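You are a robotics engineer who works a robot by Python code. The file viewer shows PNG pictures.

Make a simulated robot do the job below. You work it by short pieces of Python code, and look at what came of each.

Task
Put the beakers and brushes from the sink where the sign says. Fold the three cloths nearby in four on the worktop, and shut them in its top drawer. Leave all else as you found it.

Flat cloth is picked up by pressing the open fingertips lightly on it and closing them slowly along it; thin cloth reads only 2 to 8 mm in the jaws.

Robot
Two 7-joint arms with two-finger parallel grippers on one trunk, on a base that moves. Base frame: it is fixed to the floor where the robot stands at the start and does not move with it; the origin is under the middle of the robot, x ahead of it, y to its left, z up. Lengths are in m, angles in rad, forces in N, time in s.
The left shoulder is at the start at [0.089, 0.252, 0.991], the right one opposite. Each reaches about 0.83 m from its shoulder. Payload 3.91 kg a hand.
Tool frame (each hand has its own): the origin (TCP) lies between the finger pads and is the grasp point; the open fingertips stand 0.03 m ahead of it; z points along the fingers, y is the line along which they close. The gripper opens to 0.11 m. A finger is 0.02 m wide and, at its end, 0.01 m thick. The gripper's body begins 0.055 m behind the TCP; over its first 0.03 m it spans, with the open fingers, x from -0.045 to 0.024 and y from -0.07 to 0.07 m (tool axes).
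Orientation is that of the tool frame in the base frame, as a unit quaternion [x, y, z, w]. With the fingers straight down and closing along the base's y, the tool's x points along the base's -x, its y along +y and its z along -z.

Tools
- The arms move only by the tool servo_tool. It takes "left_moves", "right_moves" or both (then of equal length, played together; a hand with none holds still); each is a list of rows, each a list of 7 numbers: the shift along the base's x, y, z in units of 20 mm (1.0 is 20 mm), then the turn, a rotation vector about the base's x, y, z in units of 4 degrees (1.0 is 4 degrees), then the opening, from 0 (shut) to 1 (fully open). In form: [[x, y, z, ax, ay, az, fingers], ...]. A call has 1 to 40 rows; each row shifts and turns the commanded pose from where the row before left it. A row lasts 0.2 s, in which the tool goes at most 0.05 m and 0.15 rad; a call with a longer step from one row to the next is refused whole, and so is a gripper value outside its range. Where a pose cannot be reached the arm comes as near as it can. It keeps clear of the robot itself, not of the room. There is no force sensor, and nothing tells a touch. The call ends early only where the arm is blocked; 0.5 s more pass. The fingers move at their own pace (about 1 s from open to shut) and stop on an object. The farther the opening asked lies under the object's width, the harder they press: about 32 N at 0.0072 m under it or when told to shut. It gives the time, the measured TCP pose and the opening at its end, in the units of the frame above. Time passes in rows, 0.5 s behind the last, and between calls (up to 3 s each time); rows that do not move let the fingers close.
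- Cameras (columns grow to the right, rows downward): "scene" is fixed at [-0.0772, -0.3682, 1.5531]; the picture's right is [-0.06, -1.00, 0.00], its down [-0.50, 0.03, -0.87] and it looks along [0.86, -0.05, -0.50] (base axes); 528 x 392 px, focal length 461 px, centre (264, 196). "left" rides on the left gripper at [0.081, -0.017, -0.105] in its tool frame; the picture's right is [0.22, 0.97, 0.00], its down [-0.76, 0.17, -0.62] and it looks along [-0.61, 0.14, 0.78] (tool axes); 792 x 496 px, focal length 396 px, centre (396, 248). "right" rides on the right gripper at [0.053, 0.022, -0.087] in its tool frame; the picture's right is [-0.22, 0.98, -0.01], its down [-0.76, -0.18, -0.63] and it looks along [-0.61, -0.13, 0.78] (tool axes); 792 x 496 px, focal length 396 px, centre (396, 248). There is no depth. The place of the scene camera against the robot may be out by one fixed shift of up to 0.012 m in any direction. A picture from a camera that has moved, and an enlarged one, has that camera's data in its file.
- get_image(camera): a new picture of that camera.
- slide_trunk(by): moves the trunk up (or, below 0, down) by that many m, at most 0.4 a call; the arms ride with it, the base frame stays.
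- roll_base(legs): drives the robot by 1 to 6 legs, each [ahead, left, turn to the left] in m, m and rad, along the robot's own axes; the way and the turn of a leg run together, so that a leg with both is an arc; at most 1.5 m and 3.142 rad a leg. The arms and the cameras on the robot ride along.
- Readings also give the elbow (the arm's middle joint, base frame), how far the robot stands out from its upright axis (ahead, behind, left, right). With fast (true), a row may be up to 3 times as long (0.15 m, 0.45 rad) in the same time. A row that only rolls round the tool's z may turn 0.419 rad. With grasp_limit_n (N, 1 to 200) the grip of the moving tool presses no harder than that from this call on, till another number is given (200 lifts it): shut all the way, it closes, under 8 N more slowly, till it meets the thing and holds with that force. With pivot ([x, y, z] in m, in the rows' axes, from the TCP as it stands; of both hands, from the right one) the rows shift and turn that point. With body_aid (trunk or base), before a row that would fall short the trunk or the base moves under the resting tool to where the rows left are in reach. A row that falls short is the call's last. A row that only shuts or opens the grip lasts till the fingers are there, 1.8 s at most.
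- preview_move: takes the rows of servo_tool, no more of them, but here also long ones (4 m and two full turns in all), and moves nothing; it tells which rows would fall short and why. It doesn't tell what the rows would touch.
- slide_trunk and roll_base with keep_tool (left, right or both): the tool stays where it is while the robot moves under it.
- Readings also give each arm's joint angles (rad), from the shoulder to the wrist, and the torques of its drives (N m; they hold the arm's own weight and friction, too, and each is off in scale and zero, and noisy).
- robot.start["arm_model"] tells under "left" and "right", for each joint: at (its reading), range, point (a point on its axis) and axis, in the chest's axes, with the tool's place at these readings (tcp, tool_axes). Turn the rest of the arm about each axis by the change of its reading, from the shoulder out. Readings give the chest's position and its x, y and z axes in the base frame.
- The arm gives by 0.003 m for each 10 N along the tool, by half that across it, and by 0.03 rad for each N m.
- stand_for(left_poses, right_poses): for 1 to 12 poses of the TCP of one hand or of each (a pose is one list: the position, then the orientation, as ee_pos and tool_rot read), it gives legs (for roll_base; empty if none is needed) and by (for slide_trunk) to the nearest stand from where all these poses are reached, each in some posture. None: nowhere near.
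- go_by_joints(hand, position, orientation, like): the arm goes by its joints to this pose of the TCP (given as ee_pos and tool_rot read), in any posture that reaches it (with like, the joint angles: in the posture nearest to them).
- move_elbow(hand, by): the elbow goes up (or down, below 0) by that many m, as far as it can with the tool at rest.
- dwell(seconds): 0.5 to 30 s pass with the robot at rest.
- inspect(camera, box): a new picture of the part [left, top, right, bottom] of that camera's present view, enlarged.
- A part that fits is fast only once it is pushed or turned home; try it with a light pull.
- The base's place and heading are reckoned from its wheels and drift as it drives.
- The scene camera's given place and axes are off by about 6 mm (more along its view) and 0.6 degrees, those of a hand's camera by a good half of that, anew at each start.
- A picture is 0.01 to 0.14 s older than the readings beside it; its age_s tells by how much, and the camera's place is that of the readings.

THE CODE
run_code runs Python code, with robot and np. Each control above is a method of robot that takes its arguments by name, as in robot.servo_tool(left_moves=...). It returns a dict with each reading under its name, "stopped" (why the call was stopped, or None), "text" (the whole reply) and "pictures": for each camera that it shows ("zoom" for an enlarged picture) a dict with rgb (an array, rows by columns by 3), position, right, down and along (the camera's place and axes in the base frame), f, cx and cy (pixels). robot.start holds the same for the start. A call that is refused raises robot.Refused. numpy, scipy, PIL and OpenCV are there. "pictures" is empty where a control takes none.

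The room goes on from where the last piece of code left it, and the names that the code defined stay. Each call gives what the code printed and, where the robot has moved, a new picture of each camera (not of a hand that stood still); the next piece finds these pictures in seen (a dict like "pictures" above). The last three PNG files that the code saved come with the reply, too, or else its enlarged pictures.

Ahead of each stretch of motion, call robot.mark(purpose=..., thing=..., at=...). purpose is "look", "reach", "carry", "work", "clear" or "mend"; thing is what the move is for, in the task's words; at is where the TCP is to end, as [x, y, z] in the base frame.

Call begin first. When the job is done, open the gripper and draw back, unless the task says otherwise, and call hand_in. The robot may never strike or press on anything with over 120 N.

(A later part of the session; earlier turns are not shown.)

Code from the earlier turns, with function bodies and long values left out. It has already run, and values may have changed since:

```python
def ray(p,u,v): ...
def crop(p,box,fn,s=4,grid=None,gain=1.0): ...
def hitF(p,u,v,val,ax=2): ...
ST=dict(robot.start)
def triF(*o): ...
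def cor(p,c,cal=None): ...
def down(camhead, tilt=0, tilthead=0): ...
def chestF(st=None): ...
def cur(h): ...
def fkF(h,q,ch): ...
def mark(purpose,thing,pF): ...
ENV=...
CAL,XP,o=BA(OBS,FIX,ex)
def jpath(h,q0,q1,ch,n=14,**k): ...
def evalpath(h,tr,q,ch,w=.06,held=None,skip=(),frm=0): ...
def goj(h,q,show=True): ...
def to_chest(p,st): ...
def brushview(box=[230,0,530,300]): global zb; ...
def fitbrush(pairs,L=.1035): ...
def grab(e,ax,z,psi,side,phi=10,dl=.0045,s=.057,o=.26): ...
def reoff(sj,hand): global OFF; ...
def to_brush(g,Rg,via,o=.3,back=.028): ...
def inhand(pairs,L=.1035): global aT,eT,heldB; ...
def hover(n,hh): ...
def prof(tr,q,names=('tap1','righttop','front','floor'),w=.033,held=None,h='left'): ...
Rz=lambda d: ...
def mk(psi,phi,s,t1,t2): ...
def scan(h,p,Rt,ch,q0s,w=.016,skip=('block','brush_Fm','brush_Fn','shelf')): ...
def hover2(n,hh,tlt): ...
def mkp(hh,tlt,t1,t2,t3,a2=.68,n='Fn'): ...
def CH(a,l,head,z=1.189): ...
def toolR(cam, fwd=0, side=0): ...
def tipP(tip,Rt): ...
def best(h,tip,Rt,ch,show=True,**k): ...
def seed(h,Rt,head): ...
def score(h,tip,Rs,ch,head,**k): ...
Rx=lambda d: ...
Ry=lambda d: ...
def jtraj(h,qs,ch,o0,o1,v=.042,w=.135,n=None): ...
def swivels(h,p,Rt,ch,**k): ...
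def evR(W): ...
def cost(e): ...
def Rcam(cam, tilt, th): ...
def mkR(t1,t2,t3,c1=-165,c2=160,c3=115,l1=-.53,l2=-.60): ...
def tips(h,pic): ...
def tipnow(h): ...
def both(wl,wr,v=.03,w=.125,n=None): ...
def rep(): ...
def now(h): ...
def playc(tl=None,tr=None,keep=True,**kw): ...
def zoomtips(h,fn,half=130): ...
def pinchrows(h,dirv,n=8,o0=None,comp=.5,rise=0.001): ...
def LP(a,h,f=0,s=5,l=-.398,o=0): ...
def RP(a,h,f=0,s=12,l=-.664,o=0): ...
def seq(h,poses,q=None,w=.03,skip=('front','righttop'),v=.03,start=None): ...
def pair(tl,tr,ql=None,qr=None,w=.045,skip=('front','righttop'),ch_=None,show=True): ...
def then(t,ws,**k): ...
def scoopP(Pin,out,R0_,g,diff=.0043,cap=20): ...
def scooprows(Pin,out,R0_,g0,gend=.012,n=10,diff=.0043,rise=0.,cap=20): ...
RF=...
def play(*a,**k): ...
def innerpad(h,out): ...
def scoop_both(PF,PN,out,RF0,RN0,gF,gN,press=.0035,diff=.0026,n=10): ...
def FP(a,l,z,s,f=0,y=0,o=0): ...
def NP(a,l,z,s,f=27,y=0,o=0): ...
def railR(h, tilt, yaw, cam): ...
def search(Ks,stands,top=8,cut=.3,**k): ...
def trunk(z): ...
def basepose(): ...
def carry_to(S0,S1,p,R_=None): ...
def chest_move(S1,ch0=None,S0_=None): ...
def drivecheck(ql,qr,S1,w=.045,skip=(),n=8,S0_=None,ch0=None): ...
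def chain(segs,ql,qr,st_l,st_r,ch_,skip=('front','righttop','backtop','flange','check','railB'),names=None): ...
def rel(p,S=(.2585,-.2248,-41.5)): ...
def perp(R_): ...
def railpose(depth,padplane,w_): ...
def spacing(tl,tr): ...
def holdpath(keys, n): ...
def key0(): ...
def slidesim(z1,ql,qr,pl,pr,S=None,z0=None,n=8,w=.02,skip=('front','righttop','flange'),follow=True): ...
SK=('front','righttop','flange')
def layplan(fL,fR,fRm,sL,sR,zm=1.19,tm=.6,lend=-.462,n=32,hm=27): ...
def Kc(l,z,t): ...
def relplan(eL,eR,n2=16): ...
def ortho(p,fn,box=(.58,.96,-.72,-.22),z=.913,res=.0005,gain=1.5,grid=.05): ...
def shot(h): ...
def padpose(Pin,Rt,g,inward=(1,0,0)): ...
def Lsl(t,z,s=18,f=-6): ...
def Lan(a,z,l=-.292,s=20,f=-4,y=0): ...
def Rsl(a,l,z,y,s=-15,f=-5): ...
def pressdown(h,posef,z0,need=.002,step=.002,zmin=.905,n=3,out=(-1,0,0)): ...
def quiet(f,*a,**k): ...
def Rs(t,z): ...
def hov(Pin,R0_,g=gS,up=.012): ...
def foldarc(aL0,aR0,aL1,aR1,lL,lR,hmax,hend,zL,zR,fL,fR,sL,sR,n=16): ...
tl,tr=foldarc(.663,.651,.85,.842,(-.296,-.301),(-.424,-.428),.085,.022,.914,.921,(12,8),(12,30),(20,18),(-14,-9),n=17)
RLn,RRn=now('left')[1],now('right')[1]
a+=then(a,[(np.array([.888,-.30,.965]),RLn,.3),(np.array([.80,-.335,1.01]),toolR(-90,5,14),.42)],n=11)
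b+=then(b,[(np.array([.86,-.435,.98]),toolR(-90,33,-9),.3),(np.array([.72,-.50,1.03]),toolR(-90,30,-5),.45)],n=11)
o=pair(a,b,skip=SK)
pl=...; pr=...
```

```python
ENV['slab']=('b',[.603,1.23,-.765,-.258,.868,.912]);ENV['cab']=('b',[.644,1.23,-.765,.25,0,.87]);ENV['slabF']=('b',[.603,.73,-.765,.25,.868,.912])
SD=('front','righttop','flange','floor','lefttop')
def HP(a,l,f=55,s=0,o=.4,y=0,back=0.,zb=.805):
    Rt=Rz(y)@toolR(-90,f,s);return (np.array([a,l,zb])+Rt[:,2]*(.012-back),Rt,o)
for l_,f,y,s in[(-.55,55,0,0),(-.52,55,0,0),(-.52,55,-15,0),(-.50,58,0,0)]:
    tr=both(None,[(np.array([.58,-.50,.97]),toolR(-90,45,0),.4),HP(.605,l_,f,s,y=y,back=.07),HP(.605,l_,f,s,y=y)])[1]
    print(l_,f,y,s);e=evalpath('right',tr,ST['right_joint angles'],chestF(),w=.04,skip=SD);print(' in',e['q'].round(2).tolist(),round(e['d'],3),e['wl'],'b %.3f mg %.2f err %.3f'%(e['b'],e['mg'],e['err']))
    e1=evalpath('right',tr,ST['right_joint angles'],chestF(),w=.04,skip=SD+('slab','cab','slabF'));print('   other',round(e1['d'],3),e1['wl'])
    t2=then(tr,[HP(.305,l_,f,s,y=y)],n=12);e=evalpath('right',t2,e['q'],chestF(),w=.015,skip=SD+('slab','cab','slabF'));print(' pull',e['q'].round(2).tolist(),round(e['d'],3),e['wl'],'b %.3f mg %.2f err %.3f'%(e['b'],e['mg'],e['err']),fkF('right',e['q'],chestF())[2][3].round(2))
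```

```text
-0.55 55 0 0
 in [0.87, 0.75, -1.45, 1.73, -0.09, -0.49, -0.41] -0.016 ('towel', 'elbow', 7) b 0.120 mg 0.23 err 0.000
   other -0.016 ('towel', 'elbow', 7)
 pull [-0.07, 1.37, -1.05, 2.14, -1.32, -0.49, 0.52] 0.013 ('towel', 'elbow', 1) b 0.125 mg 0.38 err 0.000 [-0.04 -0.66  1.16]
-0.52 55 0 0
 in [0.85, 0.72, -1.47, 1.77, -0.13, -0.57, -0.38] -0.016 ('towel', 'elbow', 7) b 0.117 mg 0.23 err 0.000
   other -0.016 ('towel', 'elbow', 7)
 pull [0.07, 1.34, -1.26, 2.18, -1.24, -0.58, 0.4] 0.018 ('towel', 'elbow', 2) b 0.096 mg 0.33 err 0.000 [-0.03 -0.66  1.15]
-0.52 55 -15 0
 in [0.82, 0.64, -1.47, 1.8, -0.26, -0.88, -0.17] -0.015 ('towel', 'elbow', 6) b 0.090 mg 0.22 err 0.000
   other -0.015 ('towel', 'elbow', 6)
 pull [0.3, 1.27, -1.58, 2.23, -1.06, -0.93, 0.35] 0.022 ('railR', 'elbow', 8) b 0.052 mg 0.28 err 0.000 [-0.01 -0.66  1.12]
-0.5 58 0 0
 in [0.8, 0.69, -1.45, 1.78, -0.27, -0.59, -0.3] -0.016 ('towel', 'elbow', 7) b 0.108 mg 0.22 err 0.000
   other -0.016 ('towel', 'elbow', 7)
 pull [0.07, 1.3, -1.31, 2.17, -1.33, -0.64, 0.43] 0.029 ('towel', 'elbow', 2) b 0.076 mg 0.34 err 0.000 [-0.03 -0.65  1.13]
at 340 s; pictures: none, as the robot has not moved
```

```python
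ch=chestF();SO=SD+('slab','cab','slabF')
for nm,(t_,R_,_) in[('now',(tipnow('right'),cur('right')[1],0)),('pre',HP(.605,-.53,55,back=.07)),('grasp',HP(.605,-.53,55)),('end',HP(.305,-.53,55))]:
    print(nm)
    for x in sorted(swivels('right',tipP(t_,R_),R_,ch,w=.04,skip=SO),key=lambda x:x['el'][2])[::2]:print('  ',round(x['sc'],2),x['q'].round(2).tolist(),x['el'].round(2).tolist(),'d %.3f b %.3f'%(x['d'],x['b']),x['wl'])
```

```text
now
   0.47 [0.88, -0.18, -0.29, 1.64, 0.27, -1.87, -1.69] [0.38, -0.47, 1.02] d 0.139 b 0.075 ('block', 'hand')
   0.58 [0.91, -0.09, -0.38, 1.64, 0.38, -1.83, -1.59] [0.37, -0.5, 1.02] d 0.139 b 0.085 ('block', 'hand')
   0.03 [0.84, -0.39, -0.08, 1.64, -0.01, -1.9, -1.93] [0.4, -0.41, 1.03] d 0.139 b 0.054 ('block', 'hand')
   0.89 [1.0, 0.08, -0.57, 1.64, 0.6, -1.74, -1.41] [0.36, -0.55, 1.04] d 0.130 b 0.113 ('towel', 'elbow')
   1.2 [1.12, 0.22, -0.78, 1.64, 0.79, -1.61, -1.25] [0.35, -0.59, 1.07] d 0.083 b 0.143 ('towel', 'elbow')
   1.2 [1.27, 0.34, -1.01, 1.64, 0.96, -1.45, -1.12] [0.34, -0.63, 1.12] d 0.050 b 0.169 ('towel', 'elbow')
   1.2 [1.44, 0.42, -1.26, 1.64, 1.1, -1.29, -1.02] [0.34, -0.65, 1.17] d 0.049 b 0.184 ('towel', 'elbow')
pre
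   -0.23 [-0.03, 0.02, -0.06, 2.03, 0.52, -1.0, -2.2] [0.11, -0.37, 0.92] d 0.176 b -0.009 ('towel', 'hand')
   0.65 [-0.02, 0.13, -0.14, 2.03, 0.52, -0.94, -2.07] [0.1, -0.41, 0.92] d 0.176 b 0.026 ('towel', 'hand')
   1.2 [-0.0, 0.24, -0.22, 2.03, 0.5, -0.88, -1.94] [0.09, -0.44, 0.93] d 0.176 b 0.048 ('towel', 'hand')
   -2.89 [-0.01, -0.33, 0.2, 2.03, 0.49, -1.18, -2.57] [0.18, -0.29, 0.93] d 0.176 b -0.116 ('towel', 'hand')
   1.2 [0.06, 0.44, -0.39, 2.03, 0.44, -0.78, -1.67] [0.07, -0.5, 0.94] d 0.164 b 0.080 ('towel', 'fore')
   1.2 [0.16, 0.6, -0.57, 2.03, 0.35, -0.7, -1.39] [0.07, -0.55, 0.97] d 0.135 b 0.097 ('towel', 'elbow')
   1.2 [0.29, 0.73, -0.76, 2.03, 0.23, -0.65, -1.12] [0.08, -0.59, 0.99] d 0.092 b 0.112 ('towel', 'elbow')
   1.2 [0.45, 0.82, -0.98, 2.03, 0.11, -0.62, -0.87] [0.09, -0.63, 1.02] d 0.056 b 0.123 ('towel', 'elbow')
   0.74 [0.62, 0.88, -1.2, 2.03, -0.01, -0.61, -0.62] [0.11, -0.65, 1.05] d 0.026 b 0.128 ('towel', 'elbow')
grasp
   -0.48 [0.11, -0.01, -0.13, 1.76, 0.49, -0.86, -2.2] [0.16, -0.39, 0.92] d 0.186 b -0.019 ('towel', 'fore')
   -1.28 [0.1, -0.11, -0.04, 1.76, 0.49, -0.91, -2.33] [0.17, -0.36, 0.92] d 0.192 b -0.051 ('towel', 'fore')
   -2.09 [0.1, -0.22, 0.06, 1.76, 0.48, -0.96, -2.46] [0.19, -0.34, 0.92] d 0.197 b -0.084 ('towel', 'fore')
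   -2.88 [0.11, -0.33, 0.16, 1.76, 0.46, -1.01, -2.58] [0.21, -0.31, 0.93] d 0.202 b -0.115 ('towel', 'fore')
   -3.18 [0.13, -0.39, 0.22, 1.76, 0.44, -1.05, -2.65] [0.23, -0.3, 0.94] d 0.205 b -0.127 ('towel', 'fore')
   1.2 [0.33, 0.5, -0.7, 1.76, 0.32, -0.6, -1.37] [0.13, -0.55, 0.96] d 0.126 b 0.113 ('towel', 'elbow')
   1.2 [0.46, 0.6, -0.9, 1.76, 0.2, -0.56, -1.09] [0.14, -0.59, 0.98] d 0.088 b 0.132 ('towel', 'elbow')
   1.2 [0.6, 0.67, -1.11, 1.76, 0.08, -0.54, -0.82] [0.15, -0.62, 1.0] d 0.058 b 0.144 ('towel', 'elbow')
end
   -1.87 [-0.48, -0.24, 0.6, 2.17, 1.14, -1.25, -2.99] [0.04, -0.24, 0.97] d 0.215 b -0.075 ('towel', 'fore')
   -0.73 [-0.57, -0.09, 0.48, 2.17, 1.19, -1.08, -2.91] [-0.01, -0.27, 0.99] d 0.184 b -0.029 ('table2', 'elbow')
   0.67 [-0.66, 0.14, 0.33, 2.17, 1.24, -0.83, -2.8] [-0.07, -0.31, 1.01] d 0.142 b 0.043 ('table2', 'elbow')
   1.1 [-0.73, 0.37, 0.19, 2.17, 1.26, -0.58, -2.67] [-0.11, -0.37, 1.04] d 0.133 b 0.111 ('table2', 'elbow')
   1.16 [-0.76, 0.6, 0.07, 2.17, 1.21, -0.35, -2.5] [-0.12, -0.44, 1.06] d 0.151 b 0.111 ('table2', 'elbow')
   1.16 [-0.76, 0.75, -0.02, 2.17, 1.04, -0.2, -2.24] [-0.13, -0.48, 1.08] d 0.167 b 0.111 ('table2', 'fore')
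   1.16 [-0.76, 0.82, -0.07, 2.17, 0.79, -0.14, -1.95] [-0.12, -0.5, 1.09] d 0.168 b 0.111 ('towel', 'fore')
   1.16 [-0.75, 0.87, -0.1, 2.17, 0.52, -0.11, -1.66] [-0.12, -0.51, 1.1] d 0.165 b 0.111 ('towel', 'fore')
   1.16 [-0.75, 0.9, -0.13, 2.17, 0.25, -0.1, -1.37] [-0.12, -0.52, 1.1] d 0.164 b 0.111 ('towel', 'fore')
   1.16 [-0.74, 0.92, -0.15, 2.17, -0.03, -0.09, -1.08] [-0.12, -0.53, 1.1] d 0.162 b 0.111 ('towel', 'fore')
   1.16 [-0.74, 0.95, -0.17, 2.17, -0.3, -0.1, -0.79] [-0.12, -0.54, 1.11] d 0.161 b 0.111 ('towel', 'fore')
   1.16 [-0.73, 0.98, -0.2, 2.17, -0.57, -0.11, -0.5] [-0.11, -0.55, 1.11] d 0.155 b 0.111 ('railR', 'fore')
   1.16 [-0.71, 1.02, -0.24, 2.17, -0.84, -0.15, -0.21] [-0.11, -0.56, 1.11] d 0.145 b 0.111 ('railR', 'fore')
   1.16 [-0.66, 1.1, -0.33, 2.17, -1.08, -0.22, 0.07] [-0.1, -0.58, 1.12] d 0.127 b 0.111 ('railR', 'elbow')
at 340 s; pictures: none, as the robot has not moved
```

```python
q0=np.array(ST['right_joint angles'])
for tip,f in[((.55,-.52,.93),50),((.545,-.52,.90),52)]:
  Rt=toolR(-90,f,0);sw=swivels('right',tipP(np.array(tip),Rt),Rt,ch,w=.04,skip=SO)
  for ely in(-.52,-.56):
    x=min(sw,key=lambda x:abs(x['el'][1]-ely));print(tip,x['q'].round(2).tolist(),x['el'].round(2).tolist(),'jpath',jpath('right',q0,x['q'],ch,w=.04,skip=SD))
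    s0=(tipP(np.array(tip),Rt),Rt,.4);t1=then([s0],[HP(.605,-.53,55,back=.05),HP(.605,-.53,55)]);t2=then(t1,[HP(.295,-.53,55)],n=12)
    e=evalpath('right',t1+t2,x['q'],ch,w=.03,skip=SO);print('   pull',e['q'].round(2).tolist(),round(e['d'],3),e['wl'],'b %.3f mg %.2f err %.3f'%(e['b'],e['mg'],e['err']),e['qs'][len(t1)].round(2).tolist())
```

```text
(0.55, -0.52, 0.93) [0.21, 0.49, -0.4, 2.29, 0.44, -1.18, -1.47] [0.1, -0.54, 0.95] jpath ((0.019, 'slab', 'hand', 10), 0.081, 0.06, 0.0)
   pull [-0.79, 0.88, -0.09, 2.16, 0.46, -0.07, -1.6] 0.144 ('towel', 'hand', 10) b 0.081 mg 0.27 err 0.000 [0.19, 0.39, -0.5, 1.8, 0.41, -0.66, -1.65]
(0.55, -0.52, 0.93) [0.26, 0.6, -0.5, 2.29, 0.43, -1.13, -1.35] [0.09, -0.57, 0.97] jpath ((0.015, 'slab', 'hand', 9), 0.09, 0.049, 0.0)
   pull [-0.79, 0.9, -0.1, 2.16, 0.27, -0.07, -1.4] 0.121 ('towel', 'elbow', 0) b 0.091 mg 0.27 err 0.000 [0.24, 0.47, -0.6, 1.8, 0.36, -0.63, -1.5]
(0.545, -0.52, 0.9) [0.1, 0.46, -0.36, 2.24, 0.42, -1.05, -1.56] [0.08, -0.51, 0.95] jpath ((0.001, 'slab', 'hand', 10), 0.072, 0.067, 0.0)
   pull [-0.79, 0.88, -0.08, 2.16, 0.55, -0.08, -1.69] 0.141 ('table2', 'elbow', 11) b 0.074 mg 0.34 err 0.000 [0.17, 0.36, -0.46, 1.8, 0.43, -0.68, -1.71]
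(0.545, -0.52, 0.9) [0.21, 0.65, -0.55, 2.24, 0.38, -0.96, -1.31] [0.07, -0.57, 0.98] jpath ((-0.006, 'slab', 'hand', 9), 0.092, 0.047, 0.0)
   pull [-0.79, 0.9, -0.1, 2.16, 0.18, -0.07, -1.3] 0.122 ('towel', 'elbow', 0) b 0.094 mg 0.34 err 0.000 [0.27, 0.5, -0.65, 1.8, 0.34, -0.61, -1.43]
at 340 s; pictures: none, as the robot has not moved
```

```python
tip=np.array([.545,-.52,.955]);Rt=toolR(-90,48,0);sw=swivels('right',tipP(tip,Rt),Rt,ch,w=.04,skip=SO)
x=min(sw,key=lambda x:abs(x['el'][1]+.565));jp=jpath('right',q0,x['q'],ch,w=.05,skip=SD);print(x['q'].round(2),x['el'],jp)
if jp[0][0]>.025:
    mark('reach','top drawer',tipP(*HP(.605,-.53)[:2]));goj('right',x['q']);rep()
    pr=shot('right');crop(pr,(0,0,792,496),'a.png',1,50,1.5)
```

```text
[ 0.29  0.55 -0.44  2.35  0.48 -1.29 -1.37] [ 0.10813973 -0.56417872  0.96578464] ((0.027, 'towel', 'elbow', 3), 0.088, 0.052, 0.0)
t 342.9 stopped None
left F [ 0.7968 -0.3273  1.0393] z [ 0.09 -0.25 -0.96] y [-1.   -0.   -0.09] open 0.0453 q [1.54, 0.68, -1.38, 1.71, -1.81, 1.41, 0.03] elb [0.76 0.03 1.2 ]
right F [ 0.5222 -0.5195  0.9753] z [ 0.74  0.   -0.67] y [-0.67 -0.   -0.74] open 0.0482 q [0.43, 0.74, -0.63, 2.35, 0.49, -1.18, -1.16] elb [ 0.1  -0.62  1.01]
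base F [ 0.2822 -0.1798] -34.1 chest [ 0.2734 -0.1733  1.2537] tilt 9.9 out [0.56, 0.28, 0.51, 0.54] [-0.503, 0.012]
 tip left [ 0.7994 -0.3347  1.0104] tq [17.9, -0.1, 7.2, 1.1, -0.1, -0.6, -0.4]
 tip right [ 0.5445 -0.5194  0.9552] tq [7.8, 4.9, 5.5, 5.8, -0.5, 0.8, -0.0]
at 343 s; pictures: scene, right, a.png
```

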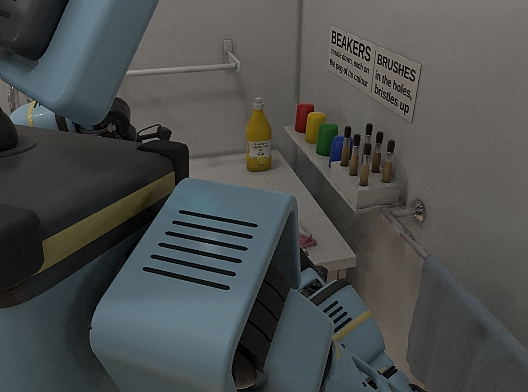

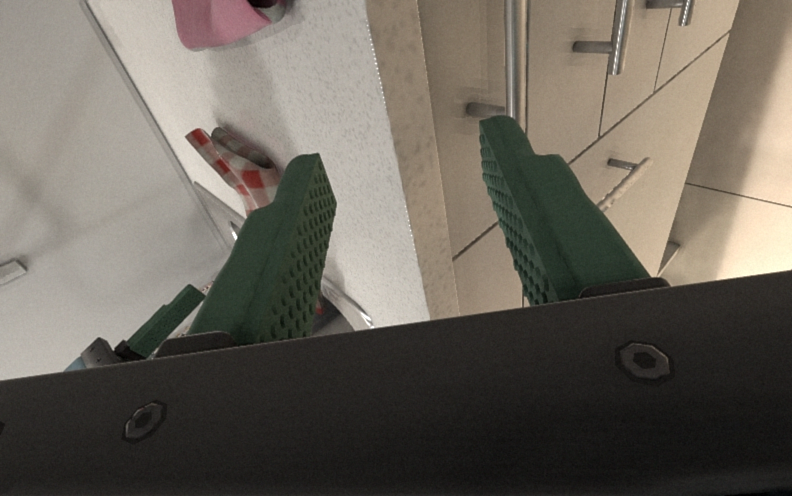

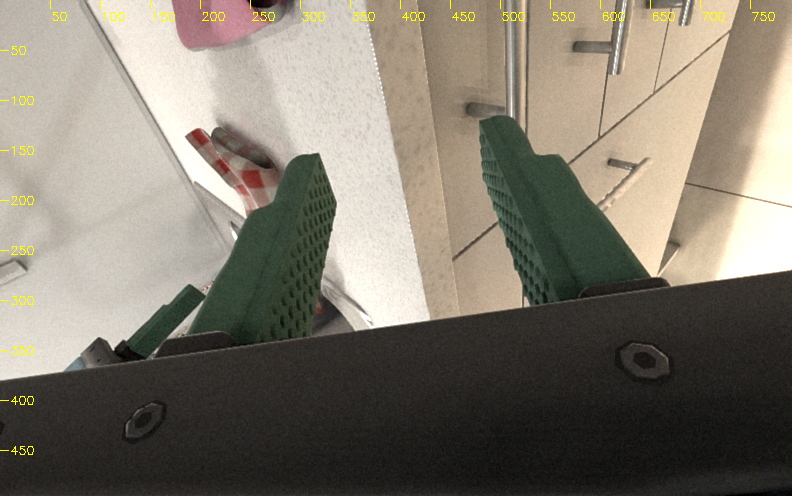

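```python
p1=pr
print('bar by a=.605',[hitF(p1,u,v,.605,0).tolist() for u,v in[(517,5),(516,108)]],'post foot',hitF(p1,470,108,.644,0))
w=HP(.605,-.53,55,back=.05,o=.4);tr=both(None,[(np.array([.538,-.526,.89]),toolR(-90,53,0),.4),w],v=.028)[1]
e=evalpath('right',tr,ST['right_joint angles'],chestF(),w=.045,skip=SD);print(e['q'].round(2),e['d'],e['wl'],e['b'])
if e['d']>.005:
    playc(None,tr);rep();pr=shot('right');crop(pr,(0,0,792,496),'a.png',1,50,1.5)
```

```text
bar by a=.605 [[0.605, -0.5319, 0.8073], [0.605, -0.4746, 0.8105]] post foot [ 0.644  -0.4697  0.8099]
[ 0.27  0.63 -0.7   1.95  0.29 -0.65 -1.26] 0.018246931520376666 ('slab', 'hand', 6) 0.09975153720625834
t 344.7 stopped None
left F [ 0.7966 -0.3276  1.0388] z [ 0.09 -0.25 -0.97] y [-1.    0.   -0.09] open 0.0453 q [1.54, 0.68, -1.38, 1.71, -1.81, 1.41, 0.03] elb [0.76 0.03 1.2 ]
right F [ 0.5494 -0.53    0.8438] z [ 0.82 -0.   -0.57] y [-0.57  0.   -0.82] open 0.0442 q [0.28, 0.64, -0.71, 1.95, 0.27, -0.64, -1.24] elb [ 0.09 -0.57  0.98]
base F [ 0.2821 -0.1798] -34.1 chest [ 0.2733 -0.1734  1.2536] tilt 9.9 out [0.56, 0.28, 0.51, 0.52] [-0.503, 0.012]
 miss right [ 0.1  0.  -0.2] 0.29
 tip left [ 0.7992 -0.335   1.0098] tq [17.9, 0.2, 7.9, 1.6, 0.0, -0.6, -0.3]
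 tip right [ 0.5741 -0.53    0.8267] tq [7.1, 3.9, 5.2, 7.5, -0.3, 0.8, -0.0]
at 345 s; pictures: scene, right, a.png
```

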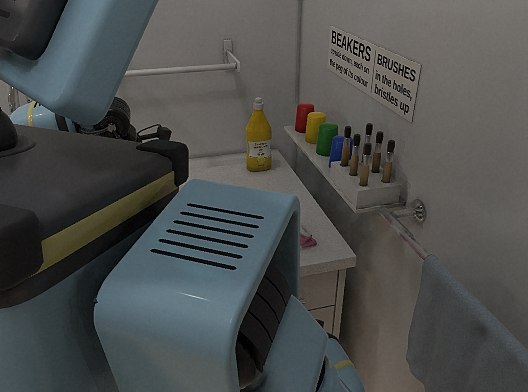

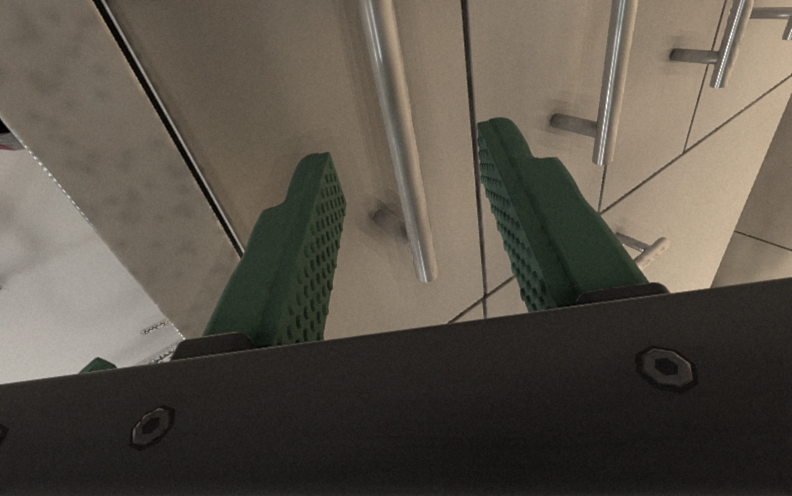

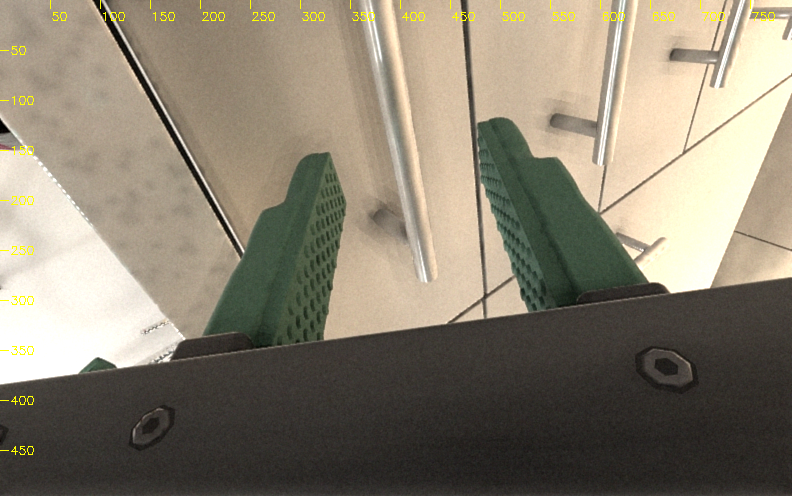

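```python
def barline(obs):
    A=[];b=[]
    for p,u,v in obs:
        o,d=ray(p,u,v);o=RF.T@o;d=RF.T@d;n=np.array([d[2],-d[0]]);n/=np.linalg.norm(n);A.append(n);b.append(n@o[[0,2]])
    x=np.linalg.lstsq(np.array(A),np.array(b),rcond=None)[0];return x,np.array(A)@x-b
print(barline([(p1,517,5),(p1,516,108),(pr,378,5),(pr,402,150),(pr,426,270)]),triF((p1,470,108),(pr,378,215)))
print('slab lower edge',barline([(p1,417,5),(p1,455,290),(pr,97,2),(pr,238,255)]),'top edge',barline([(p1,366,5),(p1,428,315),(pr,5,128),(pr,180,335)]))
```

```text
(array([0.60534251, 0.80832194]), array([-0.00083899,  0.00096322, -0.00207388,  0.00040196,  0.00155628])) (array([ 0.6464, -0.4698,  0.8082]), [0.0013, 0.0013])
slab lower edge (array([0.60875045, 0.88124776]), array([-0.00207108,  0.00213937, -0.00099415,  0.00091511])) top edge (array([0.60573489, 0.91221031]), array([-2.35335841e-03,  2.40632900e-03, -1.09251450e-04,  2.91729873e-05]))
at 345 s; pictures: none, as the robot has not moved
```

```python
zb=.8083
tr=both(None,[HP(.605,-.535,55,back=-.003,o=.34,zb=zb)],n=5)[1];tr+=[(tr[-1][0],tr[-1][1],0.)]
playc(None,tr,grasp_limit_n=200);print(ST['right_opening'])
if .006<ST['right_opening']<.018:
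    w=HP(.315,-.535,55,back=-.003,o=0,zb=zb);mark('work','top drawer',tipP(w[0],w[1]))
    tr=both(None,[w],n=17)[1];playc(None,tr)
rep()
```

```text
t 346.8 stopped None
left F [ 0.7966 -0.3275  1.0387] z [ 0.09 -0.25 -0.97] y [-1.    0.   -0.09] open 0.0453 q [1.54, 0.68, -1.38, 1.71, -1.81, 1.41, 0.03] elb [0.76 0.03 1.2 ]
right F [ 0.5928 -0.535   0.8171] z [ 0.82 -0.   -0.57] y [-0.57  0.01 -0.82] open 0.0117 q [0.39, 0.54, -0.77, 1.75, 0.3, -0.58, -1.28] elb [ 0.13 -0.57  0.97]
base F [ 0.2821 -0.1798] -34.1 chest [ 0.2732 -0.1734  1.2536] tilt 9.9 out [0.56, 0.28, 0.51, 0.49] [-0.503, 0.012]
 miss right [0.1 0.  0.2] 0.68
0.0117
t 350.5 stopped None
left F [ 0.7972 -0.3292  1.0385] z [ 0.09 -0.25 -0.97] y [-1.   -0.   -0.09] open 0.0453 q [1.54, 0.68, -1.38, 1.71, -1.81, 1.41, 0.03] elb [0.76 0.03 1.2 ]
right F [ 0.3032 -0.5415  0.814 ] z [ 0.82 -0.01 -0.57] y [-0.57  0.01 -0.82] open 0.0115 q [-0.68, 0.93, -0.17, 2.15, -0.0, -0.13, -1.08] elb [-0.11 -0.54  1.09]
base F [ 0.2822 -0.1799] -34.1 chest [ 0.274  -0.1752  1.2535] tilt 10.0 out [0.56, 0.28, 0.51, 0.6] [-0.503, 0.012]
 miss right [ 0.5 -6.5 -2.9] 0.86
 tip left [ 0.7998 -0.3366  1.0095] tq [18.2, 0.8, 7.5, 1.6, -0.0, -0.6, -0.3]
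 tip right [ 0.3278 -0.5419  0.7968] tq [-3.9, 5.1, -1.4, 11.9, -0.2, 2.9, -0.3]
at 351 s; pictures: scene, right
```

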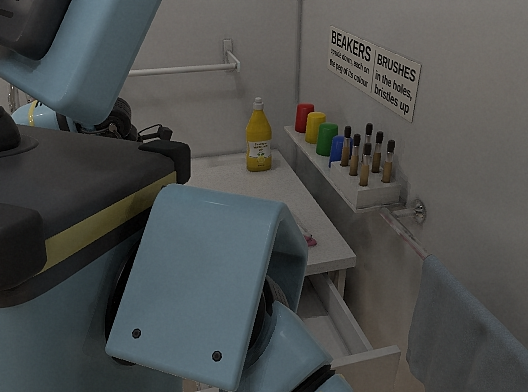

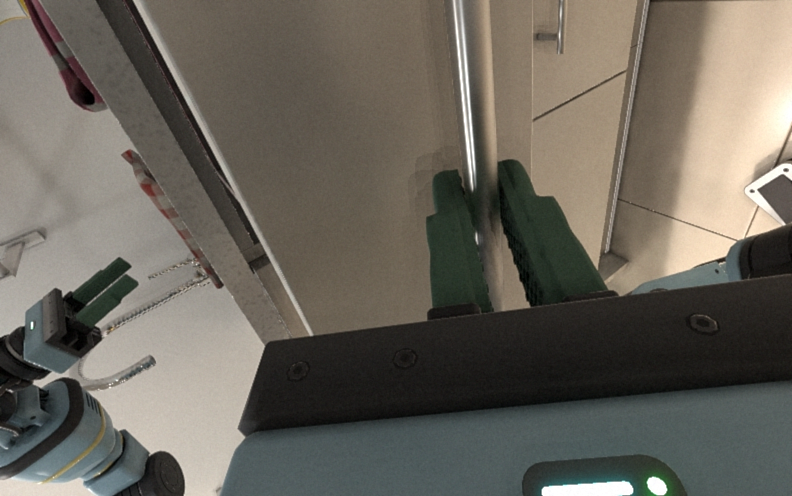

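```python
ENV['dfront']=('b',[.352,.374,-.755,-.345,.73,.875]);ENV['dL']=('b',[.36,.64,-.378,-.36,.74,.86]);ENV['dR']=('b',[.36,.64,-.738,-.72,.74,.86]);ENV['dfloor']=('b',[.36,.64,-.738,-.36,.73,.748])
pc,Rc,_=cur('right');tc=tipnow('right');Rt=toolR(-90,55,0)
s0=[(pc,Rt,.36)]
for mid_,end_ in[((np.array([.33,-.535,.915]),toolR(-90,50,0),.4),(np.array([.50,-.52,.98]),toolR(-130,35,0),.45)),
                 ((np.array([.335,-.535,.91]),toolR(-90,45,0),.4),(np.array([.47,-.53,.97]),toolR(-120,25,0),.45))]:
    tr=s0+then(s0,[(tc-Rt[:,2]*.04,Rt,.38),mid_,end_],v=.028)
    e=evalpath('right',tr,ST['right_joint angles'],chestF(),w=.045,skip=SD,frm=4);print(len(tr),e['q'].round(2),round(e['d'],3),e['wl'],'b %.3f mg %.2f err %.3f'%(e['b'],e['mg'],e['err']),fkF('right',e['q'],chestF())[2][3].round(2));print(e['qs'][::2].round(2))
for cam,f,s in[(180,15,0),(180,25,-5),(180,25,10),(180,35,0)]:
    Rt_=NP(0,0,0,s,f)[1];print(cam,f,s)
    for x in sorted(swivels('right',tipP(np.array([.745,-.55,.92]),Rt_),Rt_,chestF(),w=.045,skip=SO),key=lambda x:x['el'][2])[::3]:print('  ',round(x['sc'],2),x['q'].round(2).tolist(),x['el'].round(2).tolist(),'d %.3f b %.3f'%(x['d'],x['b']),x['wl'])
```

```text
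15 [ 0.54  0.75 -0.58  2.46  0.7  -1.55 -0.42] 0.021 ('railR', 'elbow', 10) b 0.076 mg 0.01 err 0.049 [ 0.12 -0.64  1.02]
[[-0.68  0.95 -0.18  2.15  0.   -0.11 -1.08]
 [-0.91  0.96  0.01  2.22 -0.   -0.05 -1.07]
 [-1.04  1.04  0.18  2.42  0.05 -0.21 -1.02]
 [-1.07  1.19  0.3   2.5   0.14 -0.35 -0.92]
 [-0.63  1.45  0.02  2.5   0.26 -0.51 -0.61]
 [ 0.2   1.15 -0.46  2.5   0.7  -1.03 -0.75]
 [ 0.46  0.87 -0.55  2.5   0.71 -1.44 -0.53]
 [ 0.54  0.75 -0.58  2.46  0.7  -1.55 -0.42]]
14 [ 0.57  0.75 -0.55  2.44  0.82 -1.72 -0.61] 0.027 ('railR', 'elbow', 9) b 0.082 mg 0.01 err 0.045 [ 0.13 -0.64  1.02]
[[-0.68  0.95 -0.18  2.15  0.   -0.11 -1.08]
 [-0.9   0.96  0.01  2.22 -0.   -0.05 -1.07]
 [-1.02  1.07  0.16  2.42  0.06 -0.26 -1.01]
 [-0.99  1.28  0.24  2.5   0.2  -0.45 -0.89]
 [-0.24  1.33 -0.21  2.5   0.64 -0.8  -0.95]
 [ 0.33  0.99 -0.46  2.5   0.81 -1.4  -0.84]
 [ 0.53  0.79 -0.54  2.47  0.81 -1.68 -0.64]]
180 15 0
   0.6 [0.98, -0.22, -0.23, 1.13, 0.08, -1.7, -0.25] [0.4, -0.47, 1.05] d 0.098 b 0.089 ('dfront', 'elbow')
   0.13 [0.96, -0.36, 0.0, 1.13, -0.16, -1.69, -0.41] [0.41, -0.43, 1.05] d 0.105 b 0.077 ('dfront', 'elbow')
   1.2 [1.06, -0.02, -0.58, 1.13, 0.45, -1.64, -0.03] [0.39, -0.53, 1.06] d 0.109 b 0.111 ('dfront', 'elbow')
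   1.2 [1.21, 0.13, -0.95, 1.13, 0.8, -1.5, 0.16] [0.38, -0.58, 1.09] d 0.094 b 0.139 ('shelf', 'fore')
180 25 -5
   0.68 [0.86, -0.2, -0.16, 1.29, 0.17, -1.62, -0.29] [0.38, -0.47, 1.02] d 0.067 b 0.072 ('dfront', 'elbow')
   1.2 [0.91, -0.04, -0.39, 1.29, 0.4, -1.57, -0.12] [0.36, -0.51, 1.02] d 0.072 b 0.088 ('dfront', 'elbow')
   0.03 [0.86, -0.39, 0.11, 1.29, -0.1, -1.62, -0.5] [0.4, -0.41, 1.03] d 0.081 b 0.058 ('dfront', 'elbow')
   1.2 [1.1, 0.22, -0.87, 1.29, 0.81, -1.36, 0.17] [0.35, -0.59, 1.07] d 0.079 b 0.140 ('shelf', 'fore')
   1.2 [1.32, 0.34, -1.27, 1.29, 1.09, -1.16, 0.32] [0.35, -0.63, 1.12] d 0.051 b 0.168 ('towel', 'elbow')
180 25 10
   0.71 [0.82, -0.19, -0.33, 1.37, -0.02, -1.57, -0.25] [0.37, -0.46, 1.01] d 0.056 b 0.061 ('dfront', 'elbow')
   0.14 [0.78, -0.36, -0.11, 1.37, -0.23, -1.55, -0.44] [0.38, -0.41, 1.01] d 0.061 b 0.044 ('dfront', 'elbow')
   1.2 [0.94, 0.04, -0.66, 1.37, 0.3, -1.53, 0.02] [0.36, -0.53, 1.03] d 0.075 b 0.098 ('dfront', 'elbow')
   1.2 [1.13, 0.21, -1.02, 1.37, 0.6, -1.41, 0.27] [0.36, -0.59, 1.07] d 0.089 b 0.139 ('towel', 'elbow')
180 35 0
   0.77 [0.73, -0.17, -0.21, 1.46, 0.16, -1.46, -0.31] [0.35, -0.45, 0.99] d 0.038 b 0.045 ('dfront', 'elbow')
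   1.2 [0.79, 0.01, -0.43, 1.46, 0.34, -1.41, -0.11] [0.33, -0.51, 0.99] d 0.045 b 0.070 ('dfront', 'elbow')
   1.2 [0.83, 0.09, -0.54, 1.46, 0.43, -1.37, -0.02] [0.33, -0.53, 1.0] d 0.055 b 0.088 ('dfront', 'elbow')
   1.2 [1.02, 0.3, -0.9, 1.46, 0.67, -1.22, 0.24] [0.32, -0.6, 1.05] d 0.078 b 0.140 ('towel', 'elbow')
at 351 s; pictures: none, as the robot has not moved
```

```python
print([p.round(3).tolist() for p in fkF('right',np.array(ST['right_joint angles']),chestF())[2]])
import itertools
res=[]
for f1,y1,l1,z1 in itertools.product((60,75),(0,20,35),(-.50,-.55,-.60),(.90,.925)):
    R1=Rz(y1)@toolR(-90,f1,0);R2=Rz(y1*.6)@toolR(-90,f1-8,0);R3=toolR(-100,42,0)
    tr=s0+then(s0,[(tc-Rt[:,2]*.04,Rt,.38),(np.array([.325,l1,z1]),R1,.4),(np.array([.44,l1,z1+.025]),R2,.4),(np.array([.55,-.53,.965]),R3,.45)],v=.035)
    e=evalpath('right',tr,ST['right_joint angles'],chestF(),w=.045,skip=SD,frm=3);res.append((round(min(e['d'],e['b'],e['mg']/5,.05)-e['err']*3,3),f1,y1,l1,z1,round(e['d'],3),e['wl'],round(e['b'],3),round(e['mg'],2),round(e['err'],3)))
res.sort(key=lambda x:-x[0])
for r_ in res[:8]:print(r_)
```

```text
[[0.188, -0.337, 1.25], [0.149, -0.395, 1.25], [0.067, -0.436, 1.211], [-0.109, -0.539, 1.094], [-0.035, -0.548, 1.023], [0.148, -0.538, 0.923], [0.193, -0.539, 0.891]]
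(np.float64(0.021), 75, 0, -0.6, 0.925, np.float64(0.021), ('railR', 'elbow', 11), 0.118, np.float64(0.14), np.float64(0.0))
(np.float64(0.014), 75, 0, -0.55, 0.925, np.float64(0.033), ('dfront', 'hand', 6), 0.105, np.float64(0.07), np.float64(0.0))
(np.float64(0.012), 60, 0, -0.6, 0.9, np.float64(0.016), ('dfront', 'hand', 7), 0.118, np.float64(0.06), np.float64(0.0))
(np.float64(0.012), 75, 20, -0.55, 0.925, np.float64(0.013), ('railR', 'elbow', 12), 0.117, np.float64(0.08), np.float64(0.0))
(np.float64(0.01), 75, 20, -0.5, 0.925, np.float64(0.027), ('towel', 'elbow', 15), 0.095, np.float64(0.05), np.float64(0.0))
(np.float64(0.009), 75, 0, -0.5, 0.9, np.float64(0.01), ('dfront', 'hand', 6), 0.065, np.float64(0.05), np.float64(0.0))
(np.float64(0.009), 75, 0, -0.55, 0.9, np.float64(0.01), ('dfront', 'hand', 6), 0.105, np.float64(0.12), np.float64(0.0))
(np.float64(0.009), 75, 35, -0.55, 0.9, np.float64(0.009), ('dfront', 'hand', 9), 0.129, np.float64(0.16), np.float64(0.0))
at 351 s; pictures: none, as the robot has not moved
```

```python
res=[]
for f1,l1,z1,f2 in itertools.product((82,90),(-.52,-.55),(.935,.95),(70,80)):
    tr=s0+then(s0,[(tc-Rt[:,2]*.04,Rt,.38),(np.array([.335,l1,z1]),toolR(-90,f1,0),.4),(np.array([.48,l1,z1+.012]),toolR(-90,f2,0),.4),(np.array([.60,-.53,.985]),toolR(-100,48,0),.45)],v=.035)
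    e=evalpath('right',tr,ST['right_joint angles'],chestF(),w=.045,skip=SD,frm=3);res.append((round(min(e['d'],e['b'],e['mg']/5,.05)-e['err']*3,3),f1,l1,z1,f2,round(e['d'],3),e['wl'],round(e['b'],3),round(e['mg'],2),e['q'].round(2).tolist()))
res.sort(key=lambda x:-x[0])
for r_ in res[:5]:print(r_)
SI=SD+('dfloor',)
for nm,h,tp,R_ in[('R pink end','right',(.49,-.56,.765),NP(0,0,0,0,10)[1]),('R pink start','right',(.49,-.68,.88),NP(0,0,0,0,10)[1]),('R cam-90 end','right',(.46,-.45,.765),toolR(-90,0,0)),('R cam-90 start','right',(.57,-.45,.87),toolR(-90,10,0)),
                   ('L end','left',(.46,-.45,.76),toolR(-90,0,10)),('L end s20','left',(.46,-.46,.76),toolR(-90,-5,20)),('L start','left',(.57,-.45,.87),toolR(-90,5,15))]:
    print(nm)
    for x in swivels(h,tipP(np.array(tp),R_),R_,chestF(),w=.03,skip=SI)[:3]:print('  ',round(x['sc'],2),x['q'].round(2).tolist(),x['el'].round(2).tolist(),'d %.3f b %.3f'%(x['d'],x['b']),x['wl'])
```

```text
(np.float64(0.031), 82, -0.55, 0.935, 70, np.float64(0.035), ('dfront', 'hand', 7), 0.11, np.float64(0.16), [0.66, 0.65, -0.71, 2.22, 0.56, -1.25, -0.97])
(np.float64(0.031), 90, -0.55, 0.935, 70, np.float64(0.032), ('dfront', 'hand', 8), 0.11, np.float64(0.16), [0.67, 0.65, -0.71, 2.22, 0.56, -1.25, -0.97])
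(np.float64(0.03), 90, -0.52, 0.95, 80, np.float64(0.038), ('dfront', 'hand', 10), 0.081, np.float64(0.15), [0.63, 0.62, -0.67, 2.22, 0.55, -1.27, -1.01])
(np.float64(0.03), 90, -0.55, 0.95, 80, np.float64(0.038), ('dfront', 'hand', 10), 0.107, np.float64(0.15), [0.67, 0.66, -0.72, 2.22, 0.56, -1.25, -0.96])
(np.float64(0.029), 82, -0.52, 0.935, 80, np.float64(0.029), ('dfront', 'hand', 10), 0.081, np.float64(0.15), [0.63, 0.62, -0.67, 2.22, 0.55, -1.27, -1.01])
R pink end
   1.2 [0.65, 0.7, -0.99, 1.84, 0.72, -1.36, 0.32] [0.15, -0.63, 1.02] d 0.043 b 0.164 ('towel', 'elbow')
   1.13 [0.56, 0.65, -0.86, 1.84, 0.66, -1.42, 0.25] [0.15, -0.62, 1.0] d 0.040 b 0.158 ('dfront', 'fore')
   0.95 [0.48, 0.58, -0.74, 1.84, 0.6, -1.48, 0.17] [0.14, -0.59, 0.98] d 0.033 b 0.147 ('dfront', 'fore')
R pink start
   0.54 [0.55, 0.51, -0.25, 1.81, 0.67, -1.85, -0.21] [0.18, -0.6, 0.99] d 0.022 b 0.150 ('towel', 'fore')
   0.51 [0.59, 0.6, -0.35, 1.81, 0.76, -1.78, -0.13] [0.16, -0.62, 1.0] d 0.018 b 0.173 ('towel', 'fore')
   0.37 [0.63, 0.69, -0.46, 1.81, 0.84, -1.7, -0.06] [0.15, -0.64, 1.02] d 0.013 b 0.194 ('towel', 'fore')
R cam-90 end
   1.16 [0.69, 0.55, -1.19, 1.94, 0.67, -1.61, -0.98] [0.19, -0.61, 1.0] d 0.041 b 0.110 ('dfront', 'fore')
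   0.98 [0.59, 0.51, -1.07, 1.94, 0.61, -1.67, -1.06] [0.18, -0.59, 0.98] d 0.034 b 0.102 ('dfront', 'fore')
   0.82 [0.5, 0.46, -0.96, 1.94, 0.53, -1.73, -1.14] [0.17, -0.56, 0.96] d 0.029 b 0.090 ('dfront', 'fore')
R cam-90 start
   1.2 [0.98, 0.44, -1.19, 1.91, 0.81, -1.64, -0.91] [0.28, -0.62, 1.04] d 0.051 b 0.155 ('slab', 'hand')
   0.98 [0.89, 0.4, -1.08, 1.91, 0.74, -1.71, -0.98] [0.27, -0.6, 1.02] d 0.051 b 0.139 ('slab', 'hand')
   0.76 [0.8, 0.34, -0.97, 1.91, 0.66, -1.78, -1.07] [0.27, -0.58, 1.0] d 0.051 b 0.120 ('slab', 'hand')
L end
   1.2 [1.09, -0.04, -1.73, 1.47, -2.33, 1.27, 0.67] [0.62, -0.16, 1.04] d 0.043 b 0.097 ('slab', 'fore')
   1.13 [1.18, -0.06, -1.84, 1.47, -2.25, 1.19, 0.75] [0.63, -0.17, 1.07] d 0.052 b 0.108 ('slab', 'fore')
   1.03 [1.28, -0.09, -1.95, 1.47, -2.17, 1.11, 0.82] [0.64, -0.19, 1.09] d 0.060 b 0.117 ('slab', 'fore')
L end s20
   1.2 [1.31, -0.02, -2.02, 1.55, -2.28, 0.87, 0.94] [0.66, -0.17, 1.1] d 0.045 b 0.120 ('slab', 'fore')
   1.1 [1.22, 0.02, -1.91, 1.55, -2.33, 0.96, 0.85] [0.65, -0.15, 1.07] d 0.038 b 0.118 ('slab', 'fore')
   0.93 [1.12, 0.04, -1.79, 1.55, -2.38, 1.03, 0.76] [0.64, -0.14, 1.05] d 0.033 b 0.109 ('slab', 'fore')
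L start
   1.2 [1.3, 0.17, -1.6, 1.72, -2.24, 1.36, 0.6] [0.7, -0.12, 1.11] d 0.045 b 0.145 ('slab', 'hand')
   1.2 [1.2, 0.17, -1.49, 1.72, -2.31, 1.44, 0.53] [0.68, -0.11, 1.08] d 0.045 b 0.137 ('slab', 'hand')
   1.2 [1.1, 0.16, -1.38, 1.72, -2.39, 1.52, 0.45] [0.67, -0.11, 1.06] d 0.045 b 0.124 ('slab', 'hand')
at 351 s; pictures: none, as the robot has not moved
```

```python
def L180(s,f=0,y=0): return Rz(y)@Rx(s)@down(180,f,0)
def L0(s,f=0,y=0): return Rz(y)@Rx(s)@down(0,f,0)
for nm,tp,R_ in[('pick cam0 s5',(.745,-.55,.915),L0(5,8)),('pick cam0 s12',(.745,-.565,.915),L0(12,8)),('pick cam180 s5',(.745,-.55,.915),L180(5,8)),('pick cam180 s12 f15',(.745,-.565,.915),L180(12,15)),
    ('start cam0 s35',(.465,-.68,.885),L0(35,0)),('start cam0 s42',(.465,-.69,.885),L0(42,0)),('end cam0 s25',(.465,-.57,.76),L0(25,0)),('end cam0 s35',(.465,-.57,.76),L0(35,0)),
    ('start cam180 s35',(.51,-.68,.885),L180(35,0)),('end cam180 s25',(.51,-.57,.76),L180(25,0))]:
    print(nm)
    for x in swivels('left',tipP(np.array(tp),R_),R_,chestF(),w=.03,skip=SI)[:2]:print('  ',round(x['sc'],2),x['q'].round(2).tolist(),x['el'].round(2).tolist(),'d %.3f b %.3f'%(x['d'],x['b']),x['wl'])
```

```text
pick cam0 s5
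   0.54 [1.55, -0.24, -1.63, 0.53, -1.78, 1.29, 1.41] [0.63, -0.24, 1.19] d 0.048 b 0.121 ('slab', 'hand')
   0.54 [1.51, -0.24, -1.5, 0.53, -1.92, 1.33, 1.4] [0.63, -0.24, 1.18] d 0.048 b 0.121 ('slab', 'hand')
pick cam0 s12
   0.79 [1.54, -0.16, -1.61, 0.67, -1.82, 1.18, 1.49] [0.65, -0.22, 1.18] d 0.044 b 0.128 ('slab', 'hand')
   0.79 [1.49, -0.16, -1.48, 0.67, -1.95, 1.23, 1.47] [0.64, -0.22, 1.17] d 0.044 b 0.128 ('slab', 'hand')
pick cam180 s5
   0.55 [1.53, -0.24, -1.57, 0.54, -1.85, 1.31, -1.73] [0.63, -0.24, 1.18] d 0.048 b 0.121 ('slab', 'hand')
   0.54 [1.57, -0.24, -1.7, 0.54, -1.71, 1.27, -1.72] [0.63, -0.24, 1.19] d 0.048 b 0.121 ('slab', 'hand')
pick cam180 s12 f15
   0.85 [1.48, -0.15, -1.51, 0.78, -2.09, 1.24, -1.52] [0.65, -0.22, 1.17] d 0.047 b 0.129 ('slab', 'hand')
   0.84 [1.54, -0.15, -1.64, 0.78, -1.97, 1.19, -1.49] [0.65, -0.22, 1.18] d 0.047 b 0.129 ('slab', 'hand')
start cam0 s35
start cam0 s42
end cam0 s25
   0.56 [0.96, -0.23, -1.53, 1.08, -2.54, 1.02, 2.03] [0.56, -0.19, 1.03] d 0.044 b 0.066 ('slab', 'fore')
   0.56 [1.05, -0.23, -1.65, 1.08, -2.45, 0.96, 2.11] [0.57, -0.2, 1.04] d 0.049 b 0.078 ('slab', 'fore')
end cam0 s35
   0.78 [1.13, -0.17, -1.85, 1.21, -2.58, 0.76, 2.41] [0.6, -0.19, 1.06] d 0.038 b 0.094 ('slab', 'fore')
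   0.77 [1.04, -0.15, -1.73, 1.21, -2.63, 0.81, 2.3] [0.59, -0.18, 1.04] d 0.032 b 0.083 ('slab', 'fore')
start cam180 s35
   0.03 [1.3, -0.39, -1.57, 0.83, -2.2, 0.84, -1.2] [0.57, -0.26, 1.12] d 0.073 b 0.090 ('slab', 'hand')
end cam180 s25
   0.73 [1.07, -0.18, -1.62, 1.05, -2.38, 0.93, -1.14] [0.59, -0.19, 1.05] d 0.027 b 0.087 ('slab', 'fore')
   0.72 [1.0, -0.19, -1.49, 1.05, -2.47, 0.98, -1.22] [0.58, -0.18, 1.03] d 0.026 b 0.076 ('slab', 'fore')
at 351 s; pictures: none, as the robot has not moved
```

```python
tr=s0+then(s0,[(tc-Rt[:,2]*.04,Rt,.38),(np.array([.335,-.55,.937]),toolR(-90,82,0),.4),(np.array([.49,-.55,.955]),toolR(-95,62,0),.42)],v=.03)
e=evalpath('right',tr,ST['right_joint angles'],chestF(),w=.045,skip=SD,frm=3);print(len(tr),e['q'].round(2),round(e['d'],3),e['wl'],'b %.3f mg %.2f err %.3f'%(e['b'],e['mg'],e['err']))
if e['d']>.02 and e['err']<.003:
    mark('clear','top drawer',tr[-1][0]);playc(None,tr,keep=False);rep()
    pr=shot('right');ps=robot.get_image(camera='scene')['pictures']['scene'];crop(pr,(0,0,792,496),'a.png',1,50,1.5);crop(ps,(240,240,440,392),'b.png',4,20,1.8)
```

```text
14 [ 0.03  1.   -0.44  2.41  0.31 -0.63 -0.96] 0.039 ('dfront', 'hand', 3) b 0.112 mg 0.09 err 0.000
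t 353.7 stopped None
left F [ 0.7969 -0.3278  1.0385] z [ 0.09 -0.25 -0.97] y [-1.    0.   -0.09] open 0.0453 q [1.54, 0.68, -1.38, 1.71, -1.81, 1.41, 0.03] elb [0.76 0.03 1.2 ]
right F [ 0.4645 -0.5503  0.9688] z [ 0.88 -0.   -0.47] y [-0.47  0.09 -0.88] open 0.0456 q [0.01, 0.98, -0.41, 2.4, 0.34, -0.64, -1.0] elb [-0.   -0.61  1.05]
base F [ 0.2821 -0.1798] -34.1 chest [ 0.2733 -0.1735  1.2534] tilt 9.9 out [0.56, 0.28, 0.51, 0.6] [-0.503, 0.012]
 miss right [ 1.  -0.3 -0.3] 0.2
 tip left [ 0.7995 -0.3352  1.0095] tq [18.1, 1.2, 8.1, 1.6, 0.0, -0.6, -0.3]
 tip right [ 0.491  -0.5504  0.9548] tq [4.0, 8.1, 5.9, 6.6, -0.3, 0.9, -0.1]
at 354 s; pictures: scene, right, a.png, b.png
```

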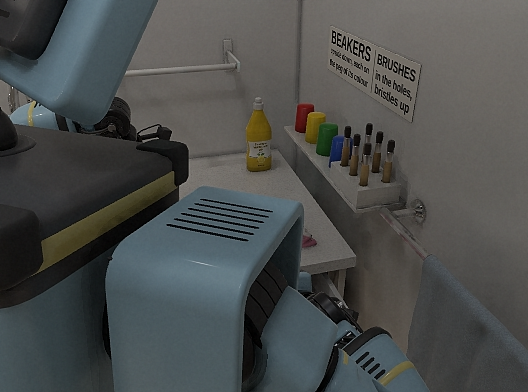

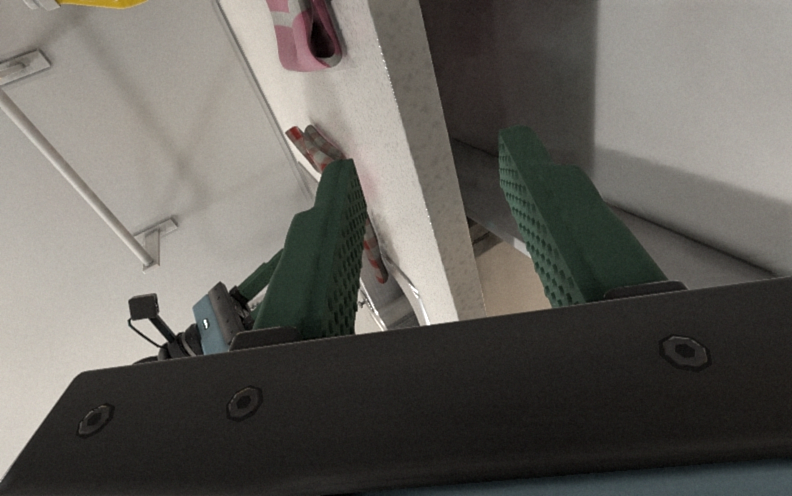

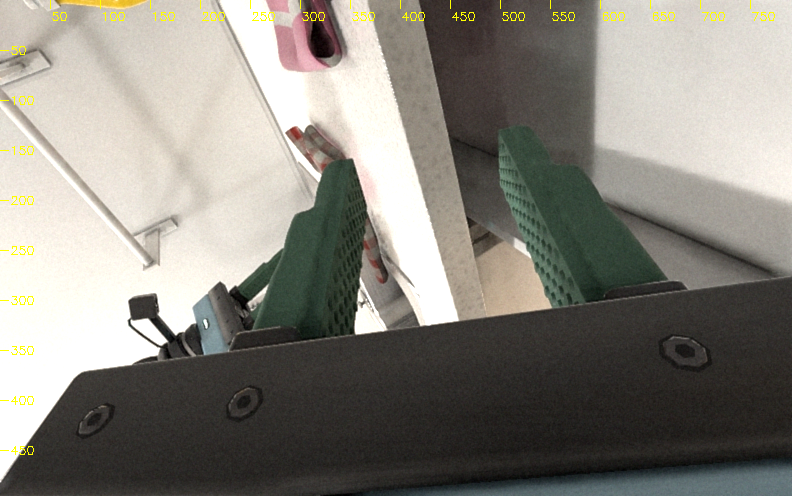

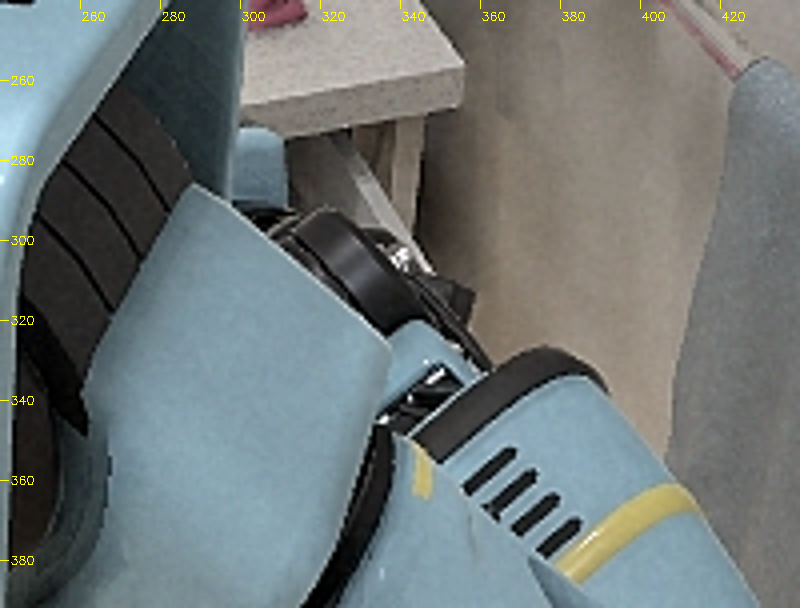

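```python
pD1=pr;sc=cor(ps,'scene') if 'scene' in CAL else ps
for z in(.735,.745,.755):print('floor',z,'left junction',[hitF(pr,u,v,z)[:2].tolist() for u,v in[(458,141),(615,208),(778,275)]],'right',[hitF(sc,u,v,z)[:2].tolist() for u,v in[(305,303),(333,357)]])
for z in(.82,.835,.85):print('top',z,'left',[hitF(pr,u,v,z)[:2].tolist() for u,v in[(472,221),(522,246)]],'right',[hitF(sc,u,v,z)[:2].tolist() for u,v in[(325,276),(345,307)]])
print('front top right',hitF(sc,400,347,.875),'slab corner',hitF(sc,356,256,.91))
print('pink near end',[hitF(pr,u,v,.665,0).tolist() for u,v in[(325,68),(341,50),(305,45)]])
```

```text
floor 0.735 left junction [[0.8611, -0.3629], [0.5995, -0.3602], [0.4714, -0.361]] right [[0.6632, -0.6716], [0.4861, -0.6734]]
floor 0.745 left junction [[0.8432, -0.3723], [0.5913, -0.3697], [0.4681, -0.3705]] right [[0.6532, -0.6676], [0.4782, -0.6694]]
floor 0.755 left junction [[0.8252, -0.3816], [0.5832, -0.3791], [0.4647, -0.3799]] right [[0.6432, -0.6636], [0.4704, -0.6653]]
top 0.82 left [[0.7174, -0.338], [0.6311, -0.3497]] right [[0.6538, -0.7164], [0.542, -0.7193]]
top 0.835 left [[0.6898, -0.3607], [0.6106, -0.3714]] right [[0.6372, -0.7087], [0.5278, -0.7116]]
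top 0.85 left [[0.6621, -0.3834], [0.59, -0.3931]] right [[0.6207, -0.7011], [0.5135, -0.7039]]
front top right [ 0.3645 -0.7465  0.875 ] slab corner [ 0.6007 -0.7644  0.91  ]
pink near end [[0.665, -0.5603, 0.93], [0.665, -0.5663, 0.9151], [0.665, -0.5774, 0.9368]]
at 354 s; pictures: none, as the robot has not moved
```

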